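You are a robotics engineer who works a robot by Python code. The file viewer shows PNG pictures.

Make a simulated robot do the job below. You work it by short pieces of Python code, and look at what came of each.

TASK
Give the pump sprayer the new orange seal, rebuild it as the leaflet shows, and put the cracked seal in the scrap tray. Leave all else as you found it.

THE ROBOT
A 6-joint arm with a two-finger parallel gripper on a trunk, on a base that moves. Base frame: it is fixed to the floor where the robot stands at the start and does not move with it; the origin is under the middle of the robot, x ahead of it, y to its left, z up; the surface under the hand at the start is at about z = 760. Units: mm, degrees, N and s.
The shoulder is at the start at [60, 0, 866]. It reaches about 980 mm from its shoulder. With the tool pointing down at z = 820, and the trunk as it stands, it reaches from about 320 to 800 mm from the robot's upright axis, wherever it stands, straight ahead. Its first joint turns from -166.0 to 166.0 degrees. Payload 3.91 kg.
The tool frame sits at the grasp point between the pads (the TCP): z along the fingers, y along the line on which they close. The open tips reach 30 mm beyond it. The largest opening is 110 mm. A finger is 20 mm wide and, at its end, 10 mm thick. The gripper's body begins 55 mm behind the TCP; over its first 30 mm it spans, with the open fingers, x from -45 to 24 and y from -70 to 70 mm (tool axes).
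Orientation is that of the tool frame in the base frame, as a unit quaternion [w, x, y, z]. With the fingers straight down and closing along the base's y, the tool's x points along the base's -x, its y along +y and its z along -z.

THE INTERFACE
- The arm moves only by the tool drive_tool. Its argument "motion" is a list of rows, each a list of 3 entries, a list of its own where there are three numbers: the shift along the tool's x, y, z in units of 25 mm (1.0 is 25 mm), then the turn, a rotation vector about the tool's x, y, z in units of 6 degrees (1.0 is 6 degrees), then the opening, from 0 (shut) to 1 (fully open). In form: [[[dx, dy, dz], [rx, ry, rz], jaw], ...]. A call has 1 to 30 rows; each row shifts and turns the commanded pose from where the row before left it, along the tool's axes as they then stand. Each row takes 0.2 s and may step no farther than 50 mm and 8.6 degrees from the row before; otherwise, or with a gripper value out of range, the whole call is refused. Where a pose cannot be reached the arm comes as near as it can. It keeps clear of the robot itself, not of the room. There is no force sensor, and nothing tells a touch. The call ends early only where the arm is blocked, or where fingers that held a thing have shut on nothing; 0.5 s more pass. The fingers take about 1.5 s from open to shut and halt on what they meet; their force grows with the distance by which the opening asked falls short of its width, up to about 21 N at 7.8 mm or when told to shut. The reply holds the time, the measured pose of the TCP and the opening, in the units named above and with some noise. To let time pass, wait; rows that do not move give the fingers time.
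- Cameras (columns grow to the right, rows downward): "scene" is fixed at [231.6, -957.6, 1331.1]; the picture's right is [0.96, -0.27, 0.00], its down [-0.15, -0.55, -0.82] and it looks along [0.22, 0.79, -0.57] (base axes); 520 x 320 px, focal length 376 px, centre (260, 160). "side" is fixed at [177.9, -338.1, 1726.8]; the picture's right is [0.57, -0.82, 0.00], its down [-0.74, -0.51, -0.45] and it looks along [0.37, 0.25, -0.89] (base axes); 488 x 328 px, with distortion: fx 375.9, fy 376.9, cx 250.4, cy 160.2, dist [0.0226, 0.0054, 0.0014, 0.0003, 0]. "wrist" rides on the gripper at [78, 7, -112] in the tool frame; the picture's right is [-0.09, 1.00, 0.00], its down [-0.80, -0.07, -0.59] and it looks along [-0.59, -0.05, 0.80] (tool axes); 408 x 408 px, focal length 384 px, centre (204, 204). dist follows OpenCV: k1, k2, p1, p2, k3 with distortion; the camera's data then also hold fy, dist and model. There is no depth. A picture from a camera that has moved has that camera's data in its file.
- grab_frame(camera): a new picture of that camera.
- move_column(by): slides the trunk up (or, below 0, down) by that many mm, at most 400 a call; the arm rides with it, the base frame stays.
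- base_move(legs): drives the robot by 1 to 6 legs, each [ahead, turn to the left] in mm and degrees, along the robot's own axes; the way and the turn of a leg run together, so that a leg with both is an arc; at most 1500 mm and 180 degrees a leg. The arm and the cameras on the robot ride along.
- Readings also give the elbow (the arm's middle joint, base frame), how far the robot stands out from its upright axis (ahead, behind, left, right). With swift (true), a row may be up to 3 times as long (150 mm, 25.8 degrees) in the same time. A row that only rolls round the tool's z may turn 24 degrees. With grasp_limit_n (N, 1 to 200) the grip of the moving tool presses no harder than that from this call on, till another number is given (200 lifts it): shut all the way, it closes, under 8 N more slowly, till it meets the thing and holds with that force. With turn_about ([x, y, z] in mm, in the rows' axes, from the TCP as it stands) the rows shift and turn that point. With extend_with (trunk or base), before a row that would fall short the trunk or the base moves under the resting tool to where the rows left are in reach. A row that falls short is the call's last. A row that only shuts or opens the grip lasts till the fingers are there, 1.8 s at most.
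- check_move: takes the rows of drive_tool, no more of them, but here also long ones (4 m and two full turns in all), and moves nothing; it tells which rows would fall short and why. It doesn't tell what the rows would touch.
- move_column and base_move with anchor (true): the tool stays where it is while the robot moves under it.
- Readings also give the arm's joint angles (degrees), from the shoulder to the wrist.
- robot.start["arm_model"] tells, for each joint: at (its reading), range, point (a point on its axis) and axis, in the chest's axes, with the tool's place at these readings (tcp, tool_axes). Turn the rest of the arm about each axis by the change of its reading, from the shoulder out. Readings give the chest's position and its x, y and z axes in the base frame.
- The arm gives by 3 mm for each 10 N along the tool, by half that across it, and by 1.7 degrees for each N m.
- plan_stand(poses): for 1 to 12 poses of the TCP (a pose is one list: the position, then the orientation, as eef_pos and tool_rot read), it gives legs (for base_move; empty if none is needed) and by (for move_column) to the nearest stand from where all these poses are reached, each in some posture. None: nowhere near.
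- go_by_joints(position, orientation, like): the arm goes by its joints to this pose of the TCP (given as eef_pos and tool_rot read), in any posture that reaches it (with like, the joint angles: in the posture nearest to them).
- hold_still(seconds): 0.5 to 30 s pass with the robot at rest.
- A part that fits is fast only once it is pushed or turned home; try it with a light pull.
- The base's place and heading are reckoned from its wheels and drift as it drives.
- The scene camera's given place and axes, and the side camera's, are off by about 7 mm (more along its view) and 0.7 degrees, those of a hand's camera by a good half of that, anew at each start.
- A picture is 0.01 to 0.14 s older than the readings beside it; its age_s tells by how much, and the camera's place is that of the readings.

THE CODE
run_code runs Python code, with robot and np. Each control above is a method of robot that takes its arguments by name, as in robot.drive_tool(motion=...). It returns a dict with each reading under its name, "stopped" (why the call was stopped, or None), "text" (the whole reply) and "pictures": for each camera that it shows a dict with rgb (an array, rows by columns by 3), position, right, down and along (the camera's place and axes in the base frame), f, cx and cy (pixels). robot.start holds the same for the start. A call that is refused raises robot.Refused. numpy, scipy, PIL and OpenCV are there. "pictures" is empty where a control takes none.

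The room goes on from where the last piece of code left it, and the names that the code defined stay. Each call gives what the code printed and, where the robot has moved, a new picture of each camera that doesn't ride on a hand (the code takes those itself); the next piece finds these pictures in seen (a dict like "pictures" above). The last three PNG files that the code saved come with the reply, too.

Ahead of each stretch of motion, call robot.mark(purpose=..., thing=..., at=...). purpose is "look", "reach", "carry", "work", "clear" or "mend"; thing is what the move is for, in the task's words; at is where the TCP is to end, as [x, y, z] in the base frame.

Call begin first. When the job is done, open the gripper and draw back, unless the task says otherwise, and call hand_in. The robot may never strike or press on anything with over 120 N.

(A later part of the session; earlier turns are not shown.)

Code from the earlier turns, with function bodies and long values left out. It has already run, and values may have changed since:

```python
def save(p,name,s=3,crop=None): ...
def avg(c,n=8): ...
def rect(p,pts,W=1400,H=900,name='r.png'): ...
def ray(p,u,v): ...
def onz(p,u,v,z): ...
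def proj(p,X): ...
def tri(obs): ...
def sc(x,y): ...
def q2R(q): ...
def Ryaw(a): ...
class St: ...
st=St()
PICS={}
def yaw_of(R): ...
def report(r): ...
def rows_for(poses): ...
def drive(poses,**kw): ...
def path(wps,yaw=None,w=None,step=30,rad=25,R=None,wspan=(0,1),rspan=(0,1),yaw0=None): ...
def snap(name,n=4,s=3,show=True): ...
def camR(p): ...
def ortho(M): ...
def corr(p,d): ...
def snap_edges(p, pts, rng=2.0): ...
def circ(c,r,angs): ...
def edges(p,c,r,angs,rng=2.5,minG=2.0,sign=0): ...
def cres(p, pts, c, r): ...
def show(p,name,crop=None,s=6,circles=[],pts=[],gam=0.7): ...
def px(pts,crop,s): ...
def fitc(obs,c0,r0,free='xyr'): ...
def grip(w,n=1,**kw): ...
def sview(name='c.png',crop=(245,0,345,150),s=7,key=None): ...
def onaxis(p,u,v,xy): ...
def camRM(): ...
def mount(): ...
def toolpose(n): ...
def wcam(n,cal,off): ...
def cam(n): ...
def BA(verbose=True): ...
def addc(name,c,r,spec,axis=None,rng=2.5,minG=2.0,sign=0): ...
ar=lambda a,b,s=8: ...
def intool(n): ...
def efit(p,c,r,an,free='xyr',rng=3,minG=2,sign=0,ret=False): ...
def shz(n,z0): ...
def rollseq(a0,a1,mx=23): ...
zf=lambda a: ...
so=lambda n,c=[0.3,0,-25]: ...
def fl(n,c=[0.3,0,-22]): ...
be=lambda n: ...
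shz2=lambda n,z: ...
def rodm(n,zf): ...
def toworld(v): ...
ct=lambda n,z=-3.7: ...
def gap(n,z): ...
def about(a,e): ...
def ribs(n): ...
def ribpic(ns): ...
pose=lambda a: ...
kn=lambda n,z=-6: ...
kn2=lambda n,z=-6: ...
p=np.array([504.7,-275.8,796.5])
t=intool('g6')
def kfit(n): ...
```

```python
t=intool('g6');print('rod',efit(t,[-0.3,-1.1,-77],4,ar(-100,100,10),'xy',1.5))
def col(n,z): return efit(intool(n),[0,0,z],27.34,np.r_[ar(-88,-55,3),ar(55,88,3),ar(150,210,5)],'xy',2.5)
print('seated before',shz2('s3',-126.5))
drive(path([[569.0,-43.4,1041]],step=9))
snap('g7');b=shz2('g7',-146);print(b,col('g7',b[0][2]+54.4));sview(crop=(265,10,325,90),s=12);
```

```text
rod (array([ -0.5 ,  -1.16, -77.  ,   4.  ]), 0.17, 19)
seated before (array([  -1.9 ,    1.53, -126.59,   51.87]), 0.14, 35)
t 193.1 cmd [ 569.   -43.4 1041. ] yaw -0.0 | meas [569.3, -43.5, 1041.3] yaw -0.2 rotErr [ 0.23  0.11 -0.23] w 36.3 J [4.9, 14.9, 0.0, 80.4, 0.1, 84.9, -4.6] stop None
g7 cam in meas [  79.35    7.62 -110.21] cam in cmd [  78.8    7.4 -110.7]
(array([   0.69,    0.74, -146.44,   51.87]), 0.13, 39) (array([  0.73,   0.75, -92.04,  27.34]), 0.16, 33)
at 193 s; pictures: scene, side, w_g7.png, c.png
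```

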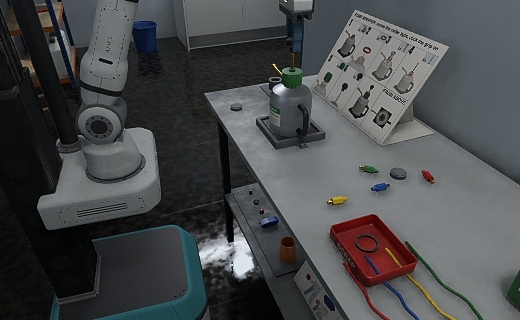

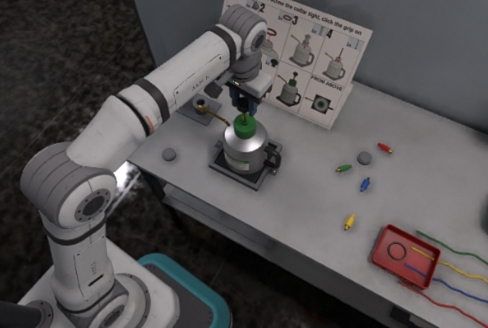

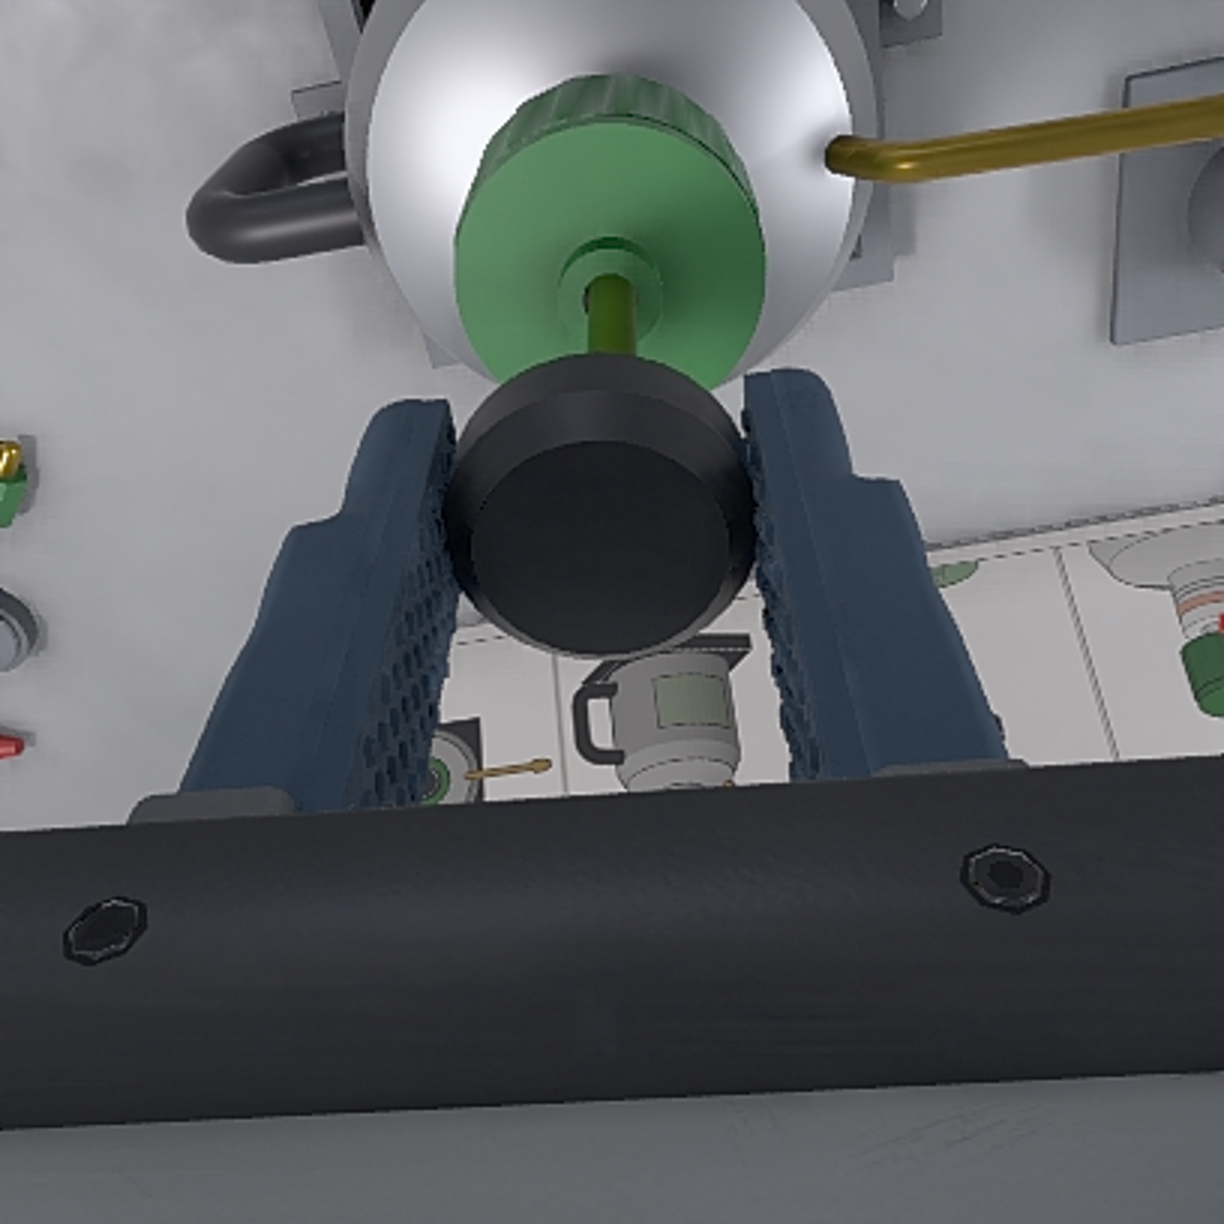

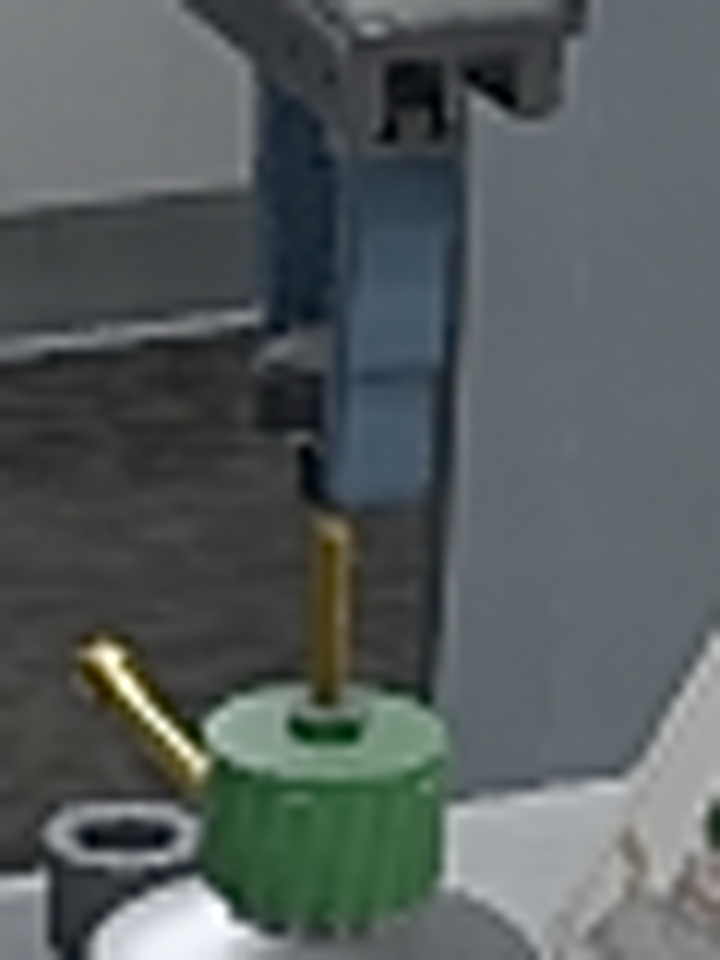

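```python
robot.mark(purpose='work',thing='pump grip',at=[568.8,-42.6,1021])
drive([(np.array(q),st.R,0) for q in [(568.7,-42.6,1039),(568.6,-42.5,1036.5),(568.6,-42.5,1034),(568.6,-42.5,1031),(568.7,-42.5,1028),(568.8,-42.6,1025),(568.9,-42.6,1022),(569,-42.6,1019)]])
snap('g8');b=shz2('g8',-128);print(b,col('g8',b[0][2]+54.4));kfit('g8');sview(crop=(265,10,325,90),s=12);
```

```text
t 194.9 cmd [ 569.   -42.6 1019. ] yaw -0.0 | meas [569.7, -41.3, 1021.8] yaw -0.2 rotErr [ 0.23  0.11 -0.23] w 36.3 J [4.7, 15.0, 0.0, 83.3, 0.1, 81.8, -4.4] stop None
g8 cam in meas [  80.15    7.42 -110.61] cam in cmd [  79.2    8.6 -113.6]
(array([   0.19,   -0.72, -126.97,   51.87]), 0.14, 35) (array([  0.41,  -0.71, -72.57,  27.34]), 0.16, 27)
g8 top (array([ 0.49, -0.02, -6.3 , 15.  ]), 0.15, 25) low edge (array([  0.17,  -0.06, -20.5 ,  18.7 ]), 0.09, 13) far edge (array([  1.31,  -0.11, -11.  ,  18.7 ]), 0.11, 18)
at 195 s; pictures: scene, side, w_g8.png, c.png
```

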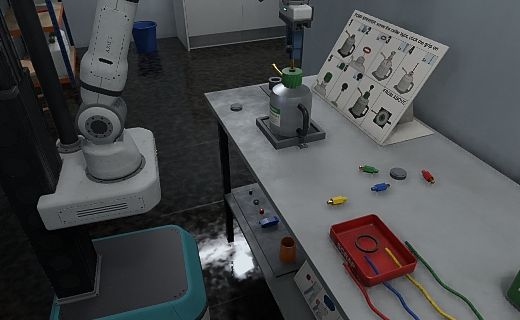

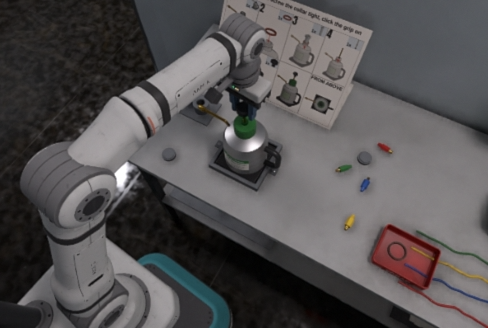

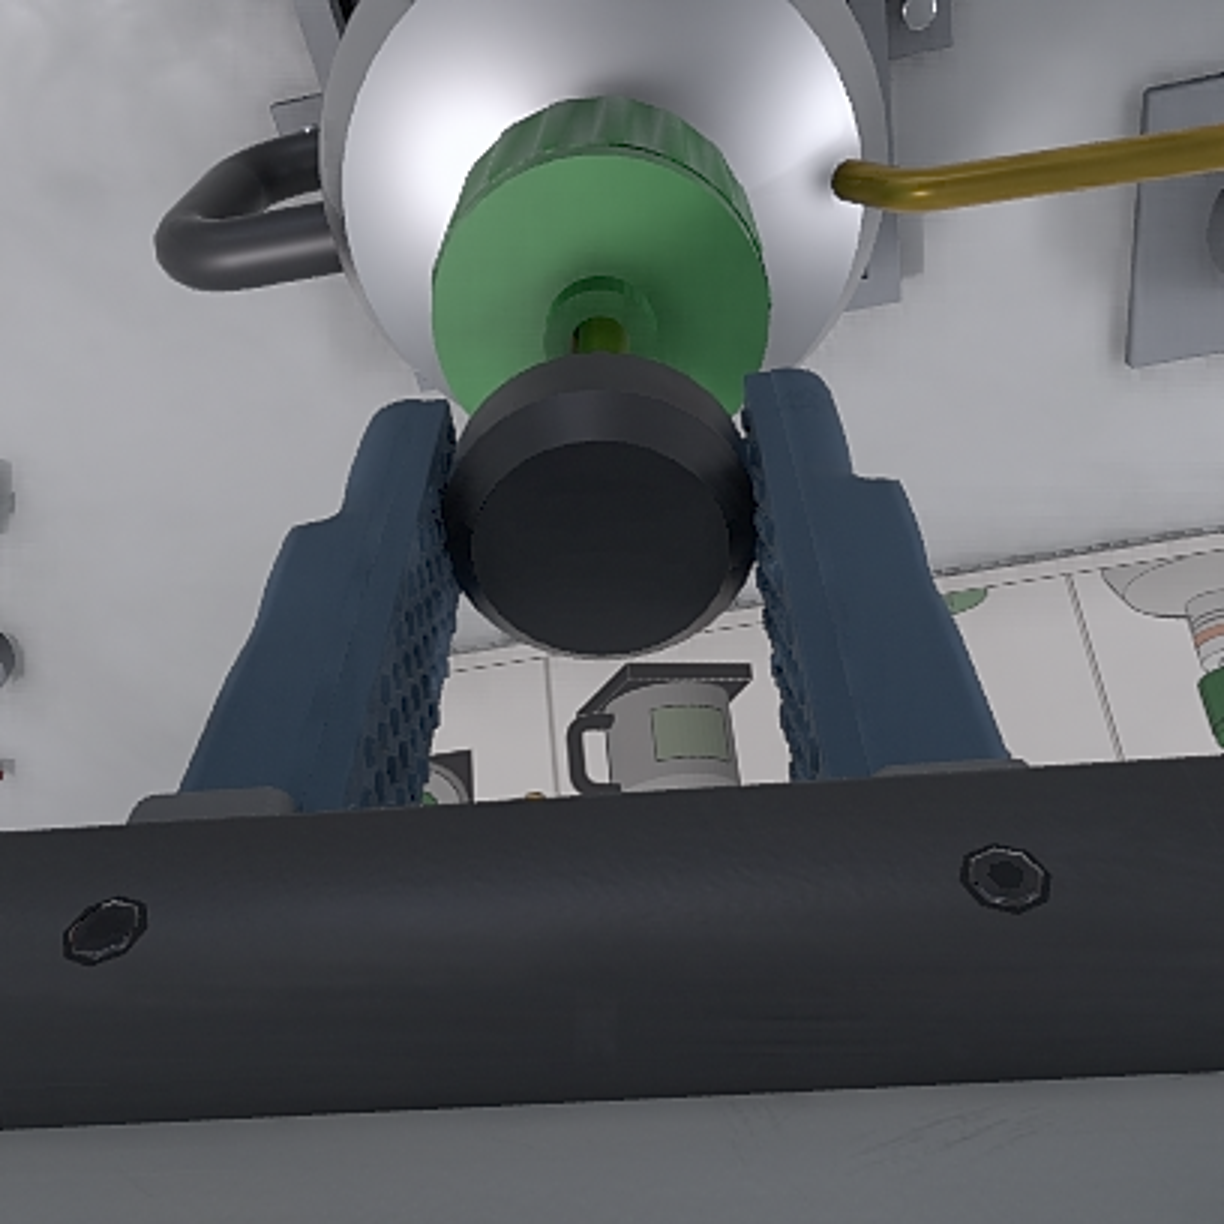

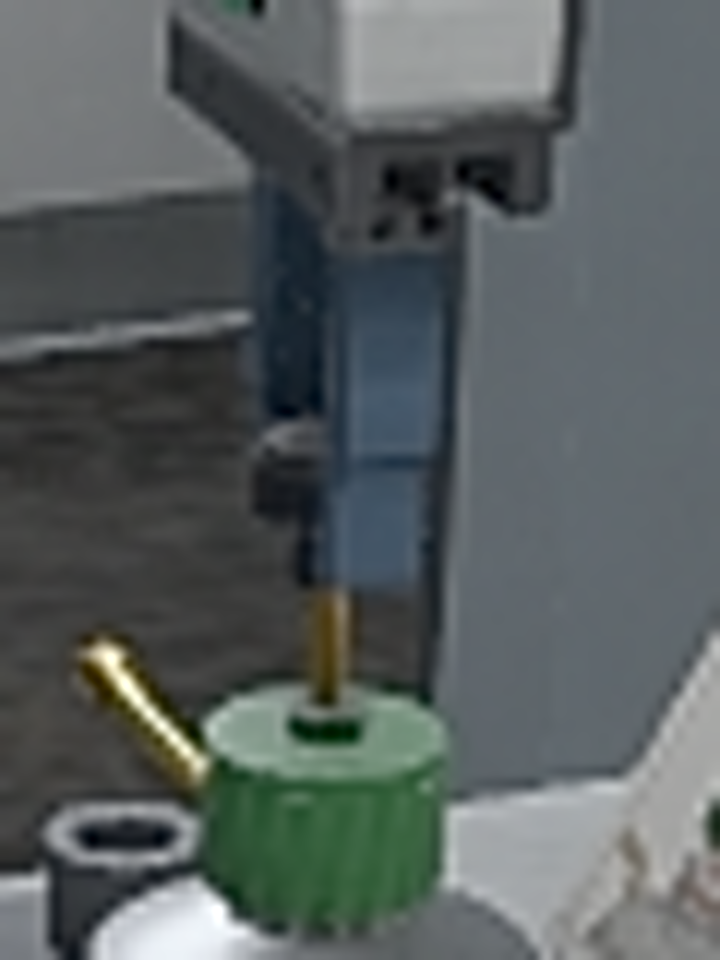

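```python
drive([(np.array([569,-42.7,z]),st.R,0) for z in (1017,1015,1015)])
snap('g9',show=False);b=shz2('g9',-127);print(b);kfit('g9')
drive(path([[569,-42.7,1044]],step=7))
snap('g10');print(shz2('g10',-149));sview(crop=(265,10,325,90),s=12);
```

```text
t 195.6 cmd [ 569.   -42.7 1015. ] yaw -0.0 | meas [569.4, -41.6, 1021.7] yaw -0.2 rotErr [ 0.23 -0.11 -0.23] w 36.3 J [4.8, 15.0, 0.0, 83.3, 0.2, 81.7, -4.5] stop None
g9 cam in meas [  79.81    7.22 -110.93] cam in cmd [  79.6    8.2 -117.5]
(array([   0.15,   -0.56, -126.91,   51.87]), 0.18, 34)
g9 top (array([ 0.49, -0.01, -6.3 , 15.  ]), 0.13, 24) low edge (array([  0.18,  -0.06, -20.5 ,  18.7 ]), 0.09, 12) far edge (array([  1.3 ,  -0.09, -11.  ,  18.7 ]), 0.15, 20)
t 197.3 cmd [ 569.   -42.7 1044. ] yaw -0.0 | meas [569.3, -42.6, 1043.6] yaw -0.3 rotErr [ 0.23  0.11 -0.34] w 36.3 J [4.8, 14.9, 0.0, 79.8, 0.1, 85.4, -4.5] stop None
g10 cam in meas [  80.07    7.77 -111.51] cam in cmd [  79.5    7.9 -111.3]
(array([   0.49,   -0.17, -149.69,   51.87]), 0.16, 41)
at 197 s; pictures: scene, side, w_g10.png, c.png
```

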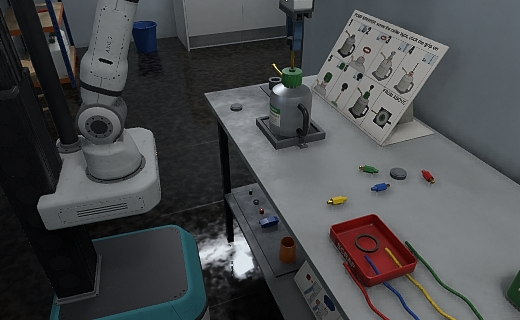

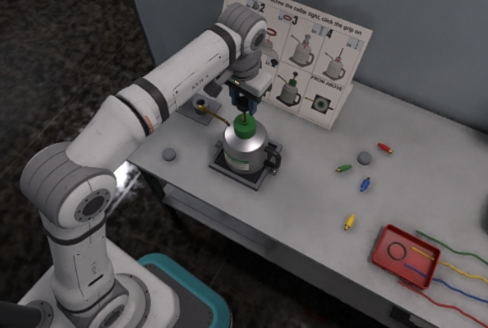

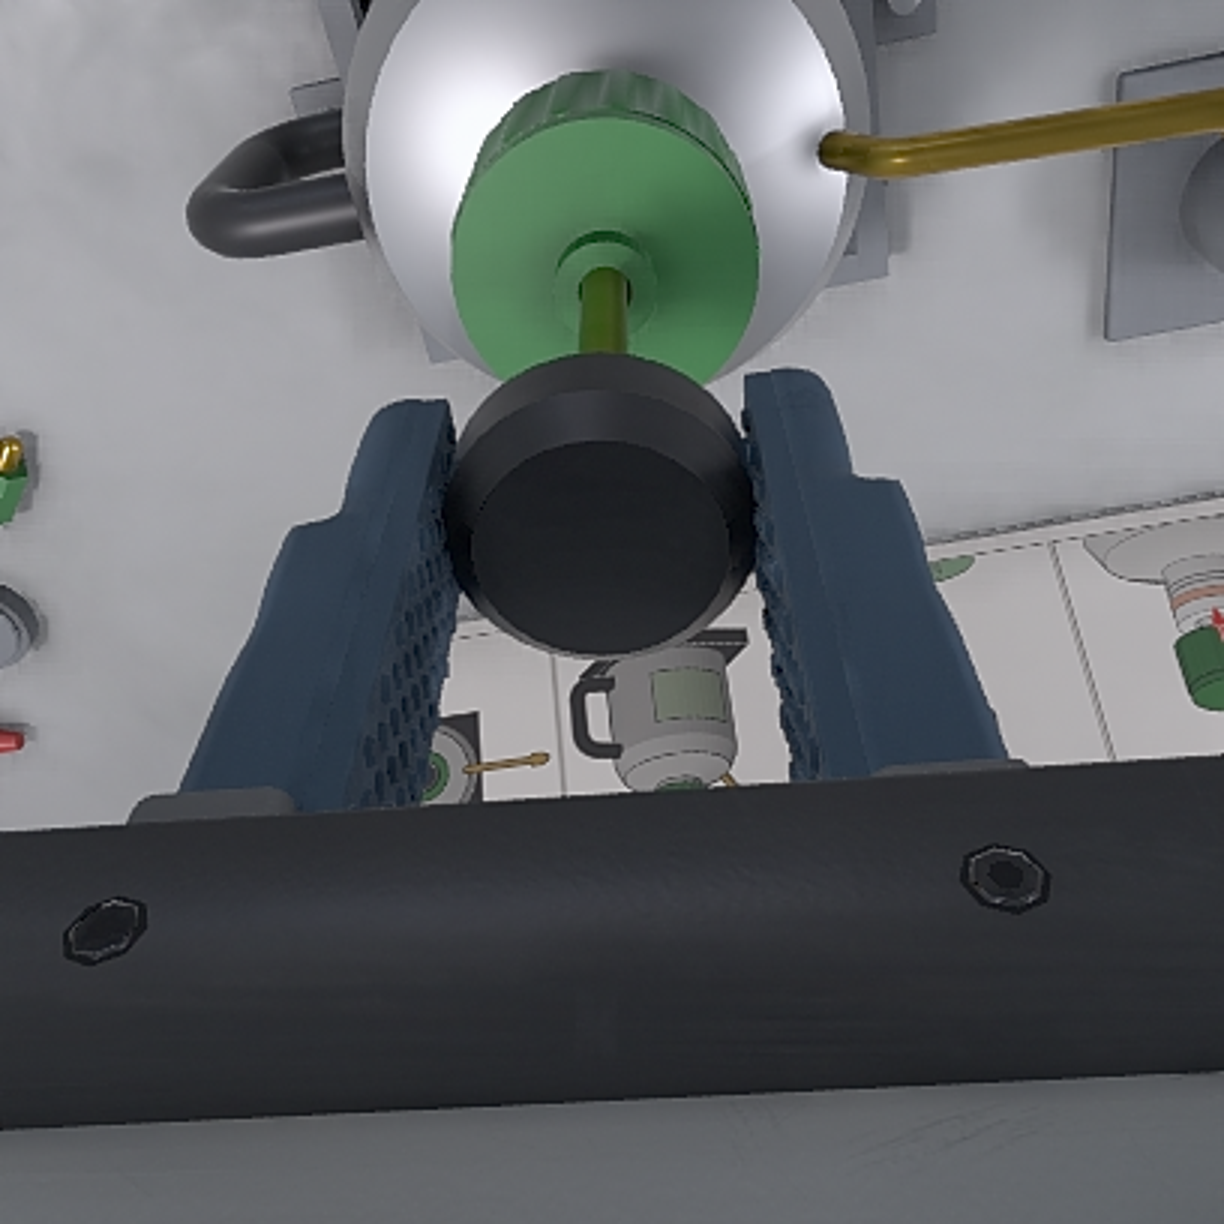

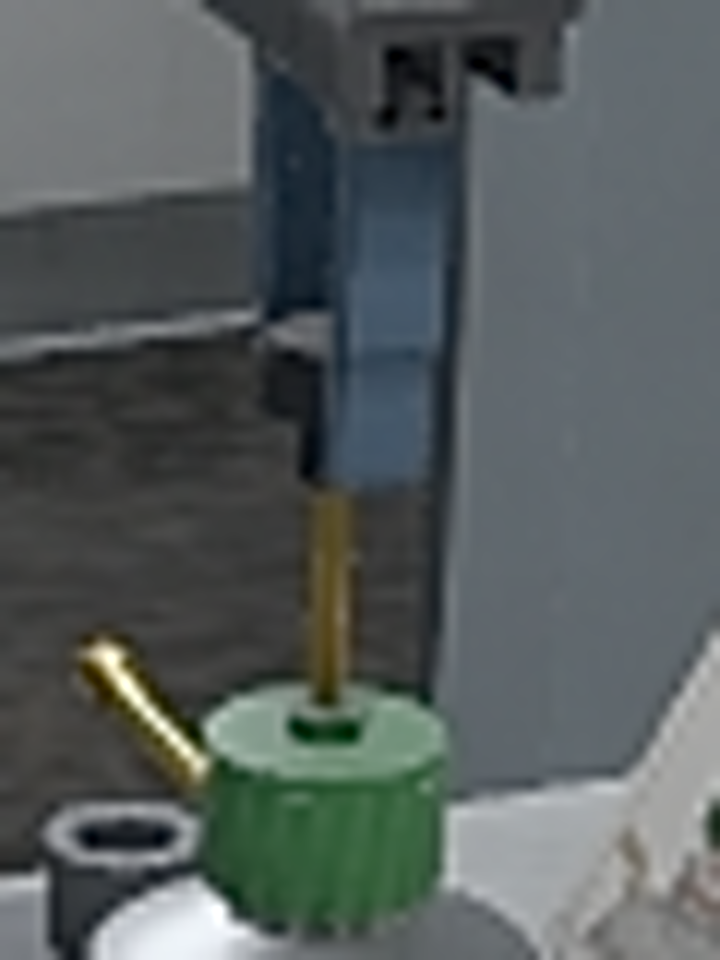

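```python
drive(path([[569,-42.7,1019]],step=7))
robot.mark(purpose='clear',thing='pump grip',at=[460,-30,1100])
drive([(np.array([569,-42.7,1021.5]),st.R,0),(np.array([569,-42.7,1021.5]),st.R,62/110)])
snap('g11',show=False);print(shz2('g11',-127));kfit('g11')
drive(path([[562,-42.7,1080],[460,-30,1100]],w=110,step=25,rad=35))
snap('end');sview(key='Send',crop=(215,30,345,160),s=7)
PICS['Dend']=avg('side',6);show(cam('Dend'),'c2.png',None,3,gam=0.9)
```

```text
t 198.4 cmd [ 569.   -42.7 1019. ] yaw -0.0 | meas [568.3, -43.0, 1022.1] yaw -0.3 rotErr [ 0.11  0.11 -0.34] w 36.3 J [4.8, 14.9, 0.0, 83.3, 0.1, 81.9, -4.5] stop None
t 199.3 cmd [ 569.   -42.7 1021.5] yaw -0.0 | meas [568.4, -42.9, 1021.8] yaw -0.3 rotErr [ 0.11  0.11 -0.34] w 62.5 J [4.8, 14.9, 0.0, 83.3, 0.1, 81.8, -4.5] stop None
g11 cam in meas [  78.46    7.05 -109.63] cam in cmd [  78.8    7.1 -110.1]
(array([   0.43,    0.15, -126.54,   51.87]), 0.16, 34)
g11 top (array([ 0.7 , -0.28, -6.3 , 15.  ]), 0.21, 24) low edge (array([  0.38,  -0.27, -20.5 ,  18.7 ]), 0.16, 9) far edge (array([  1.6,  -0.3, -11. ,  18.7]), 0.29, 19)
t 201.4 cmd [ 460.  -30. 1100.] yaw -0.0 | meas [460.7, -29.3, 1100.9] yaw -0.3 rotErr [ 0.23  0.11 -0.34] w 110.0 J [4.2, -0.9, 0.0, 90.6, 0.2, 90.4, -3.9] stop None
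end cam in meas [  79.86    5.96 -110.62] cam in cmd [  78.9    6.7 -111.7]
at 201 s; pictures: scene, side, w_end.png, c.png, c2.png
```

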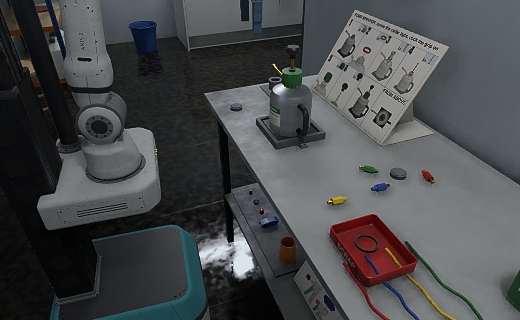

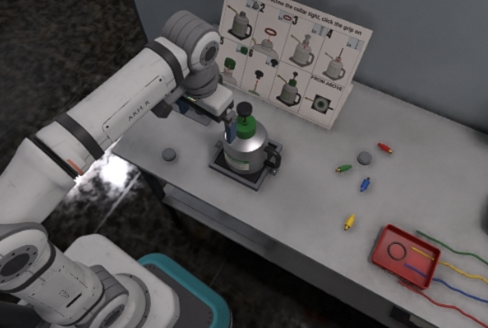

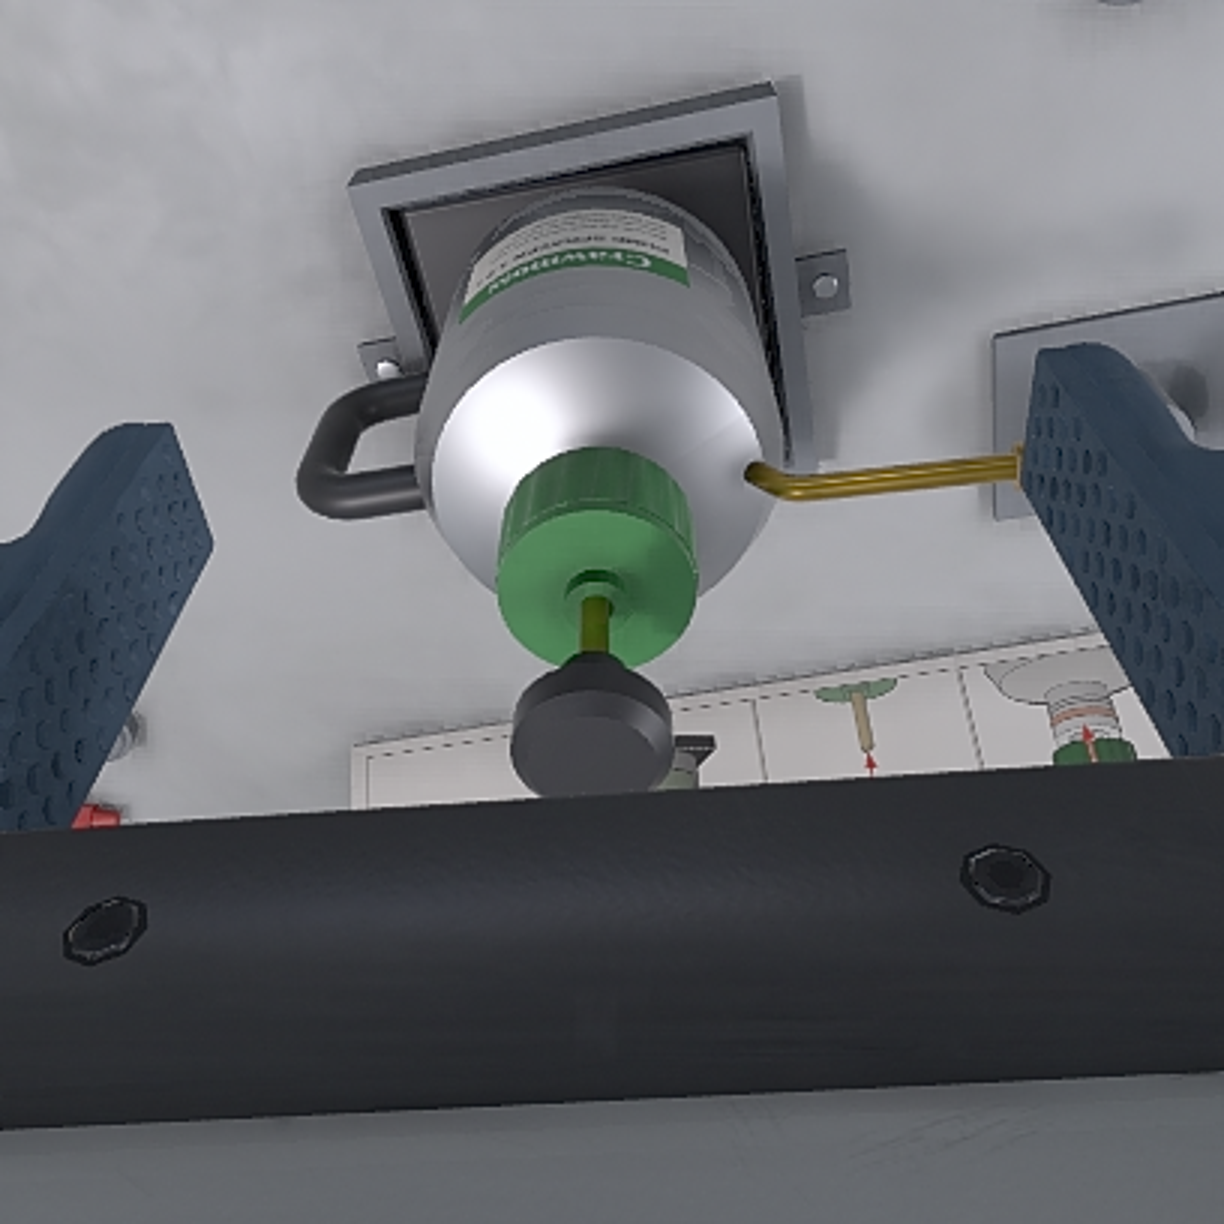

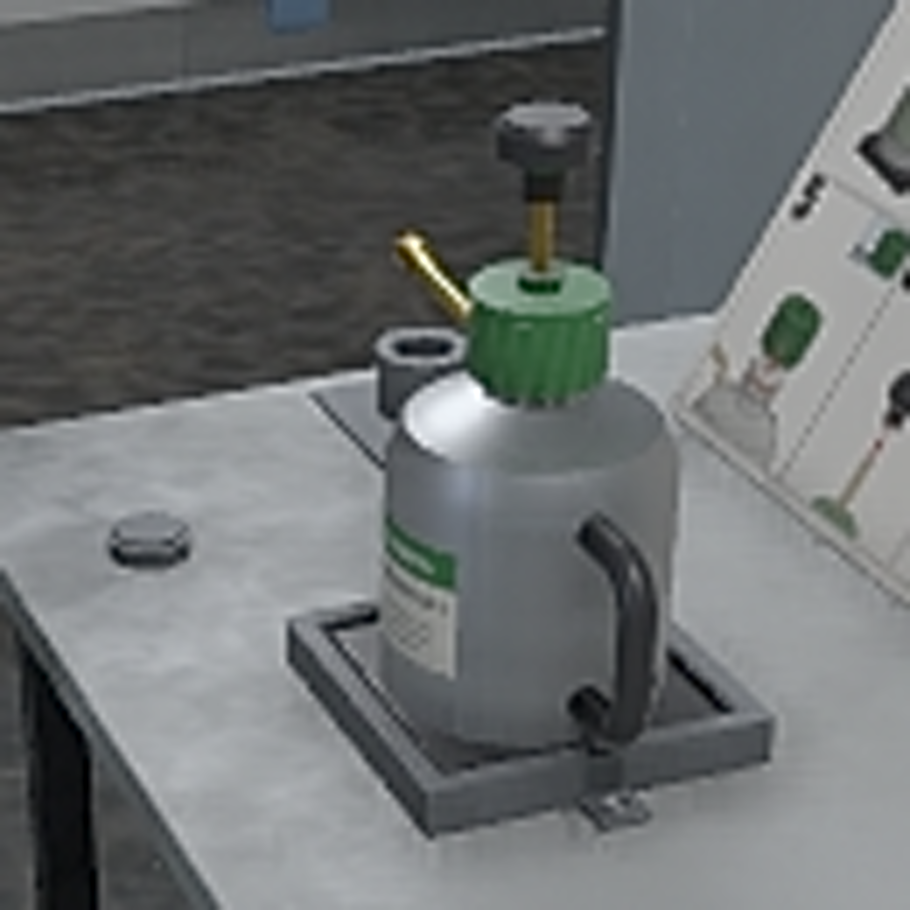

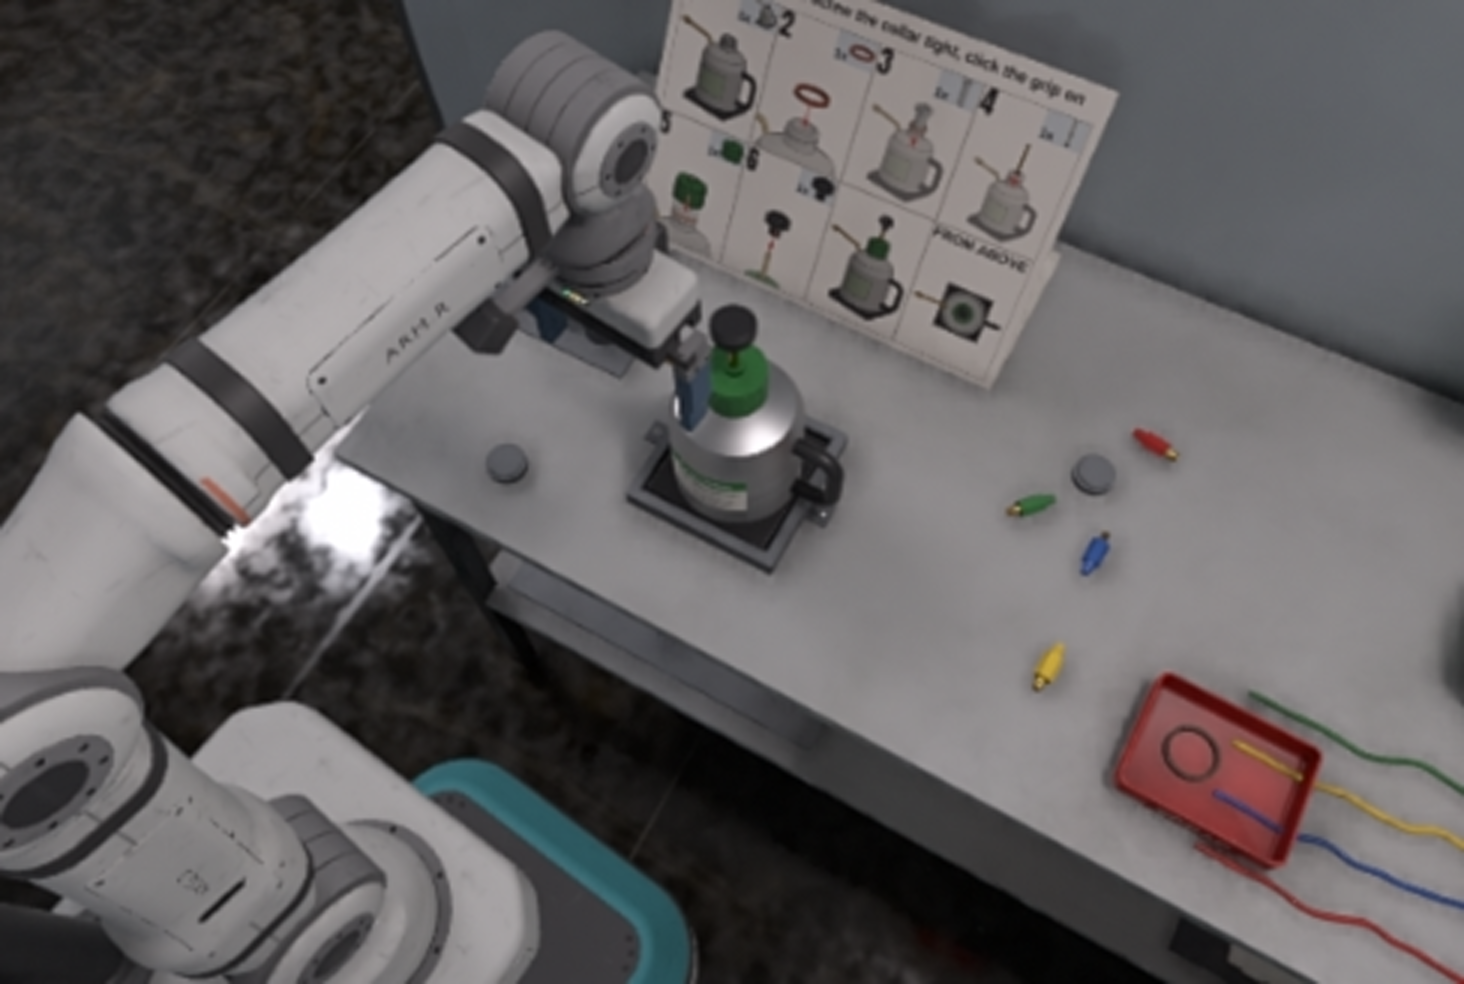

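Request:
hand_in()

```text
Handed in.
```

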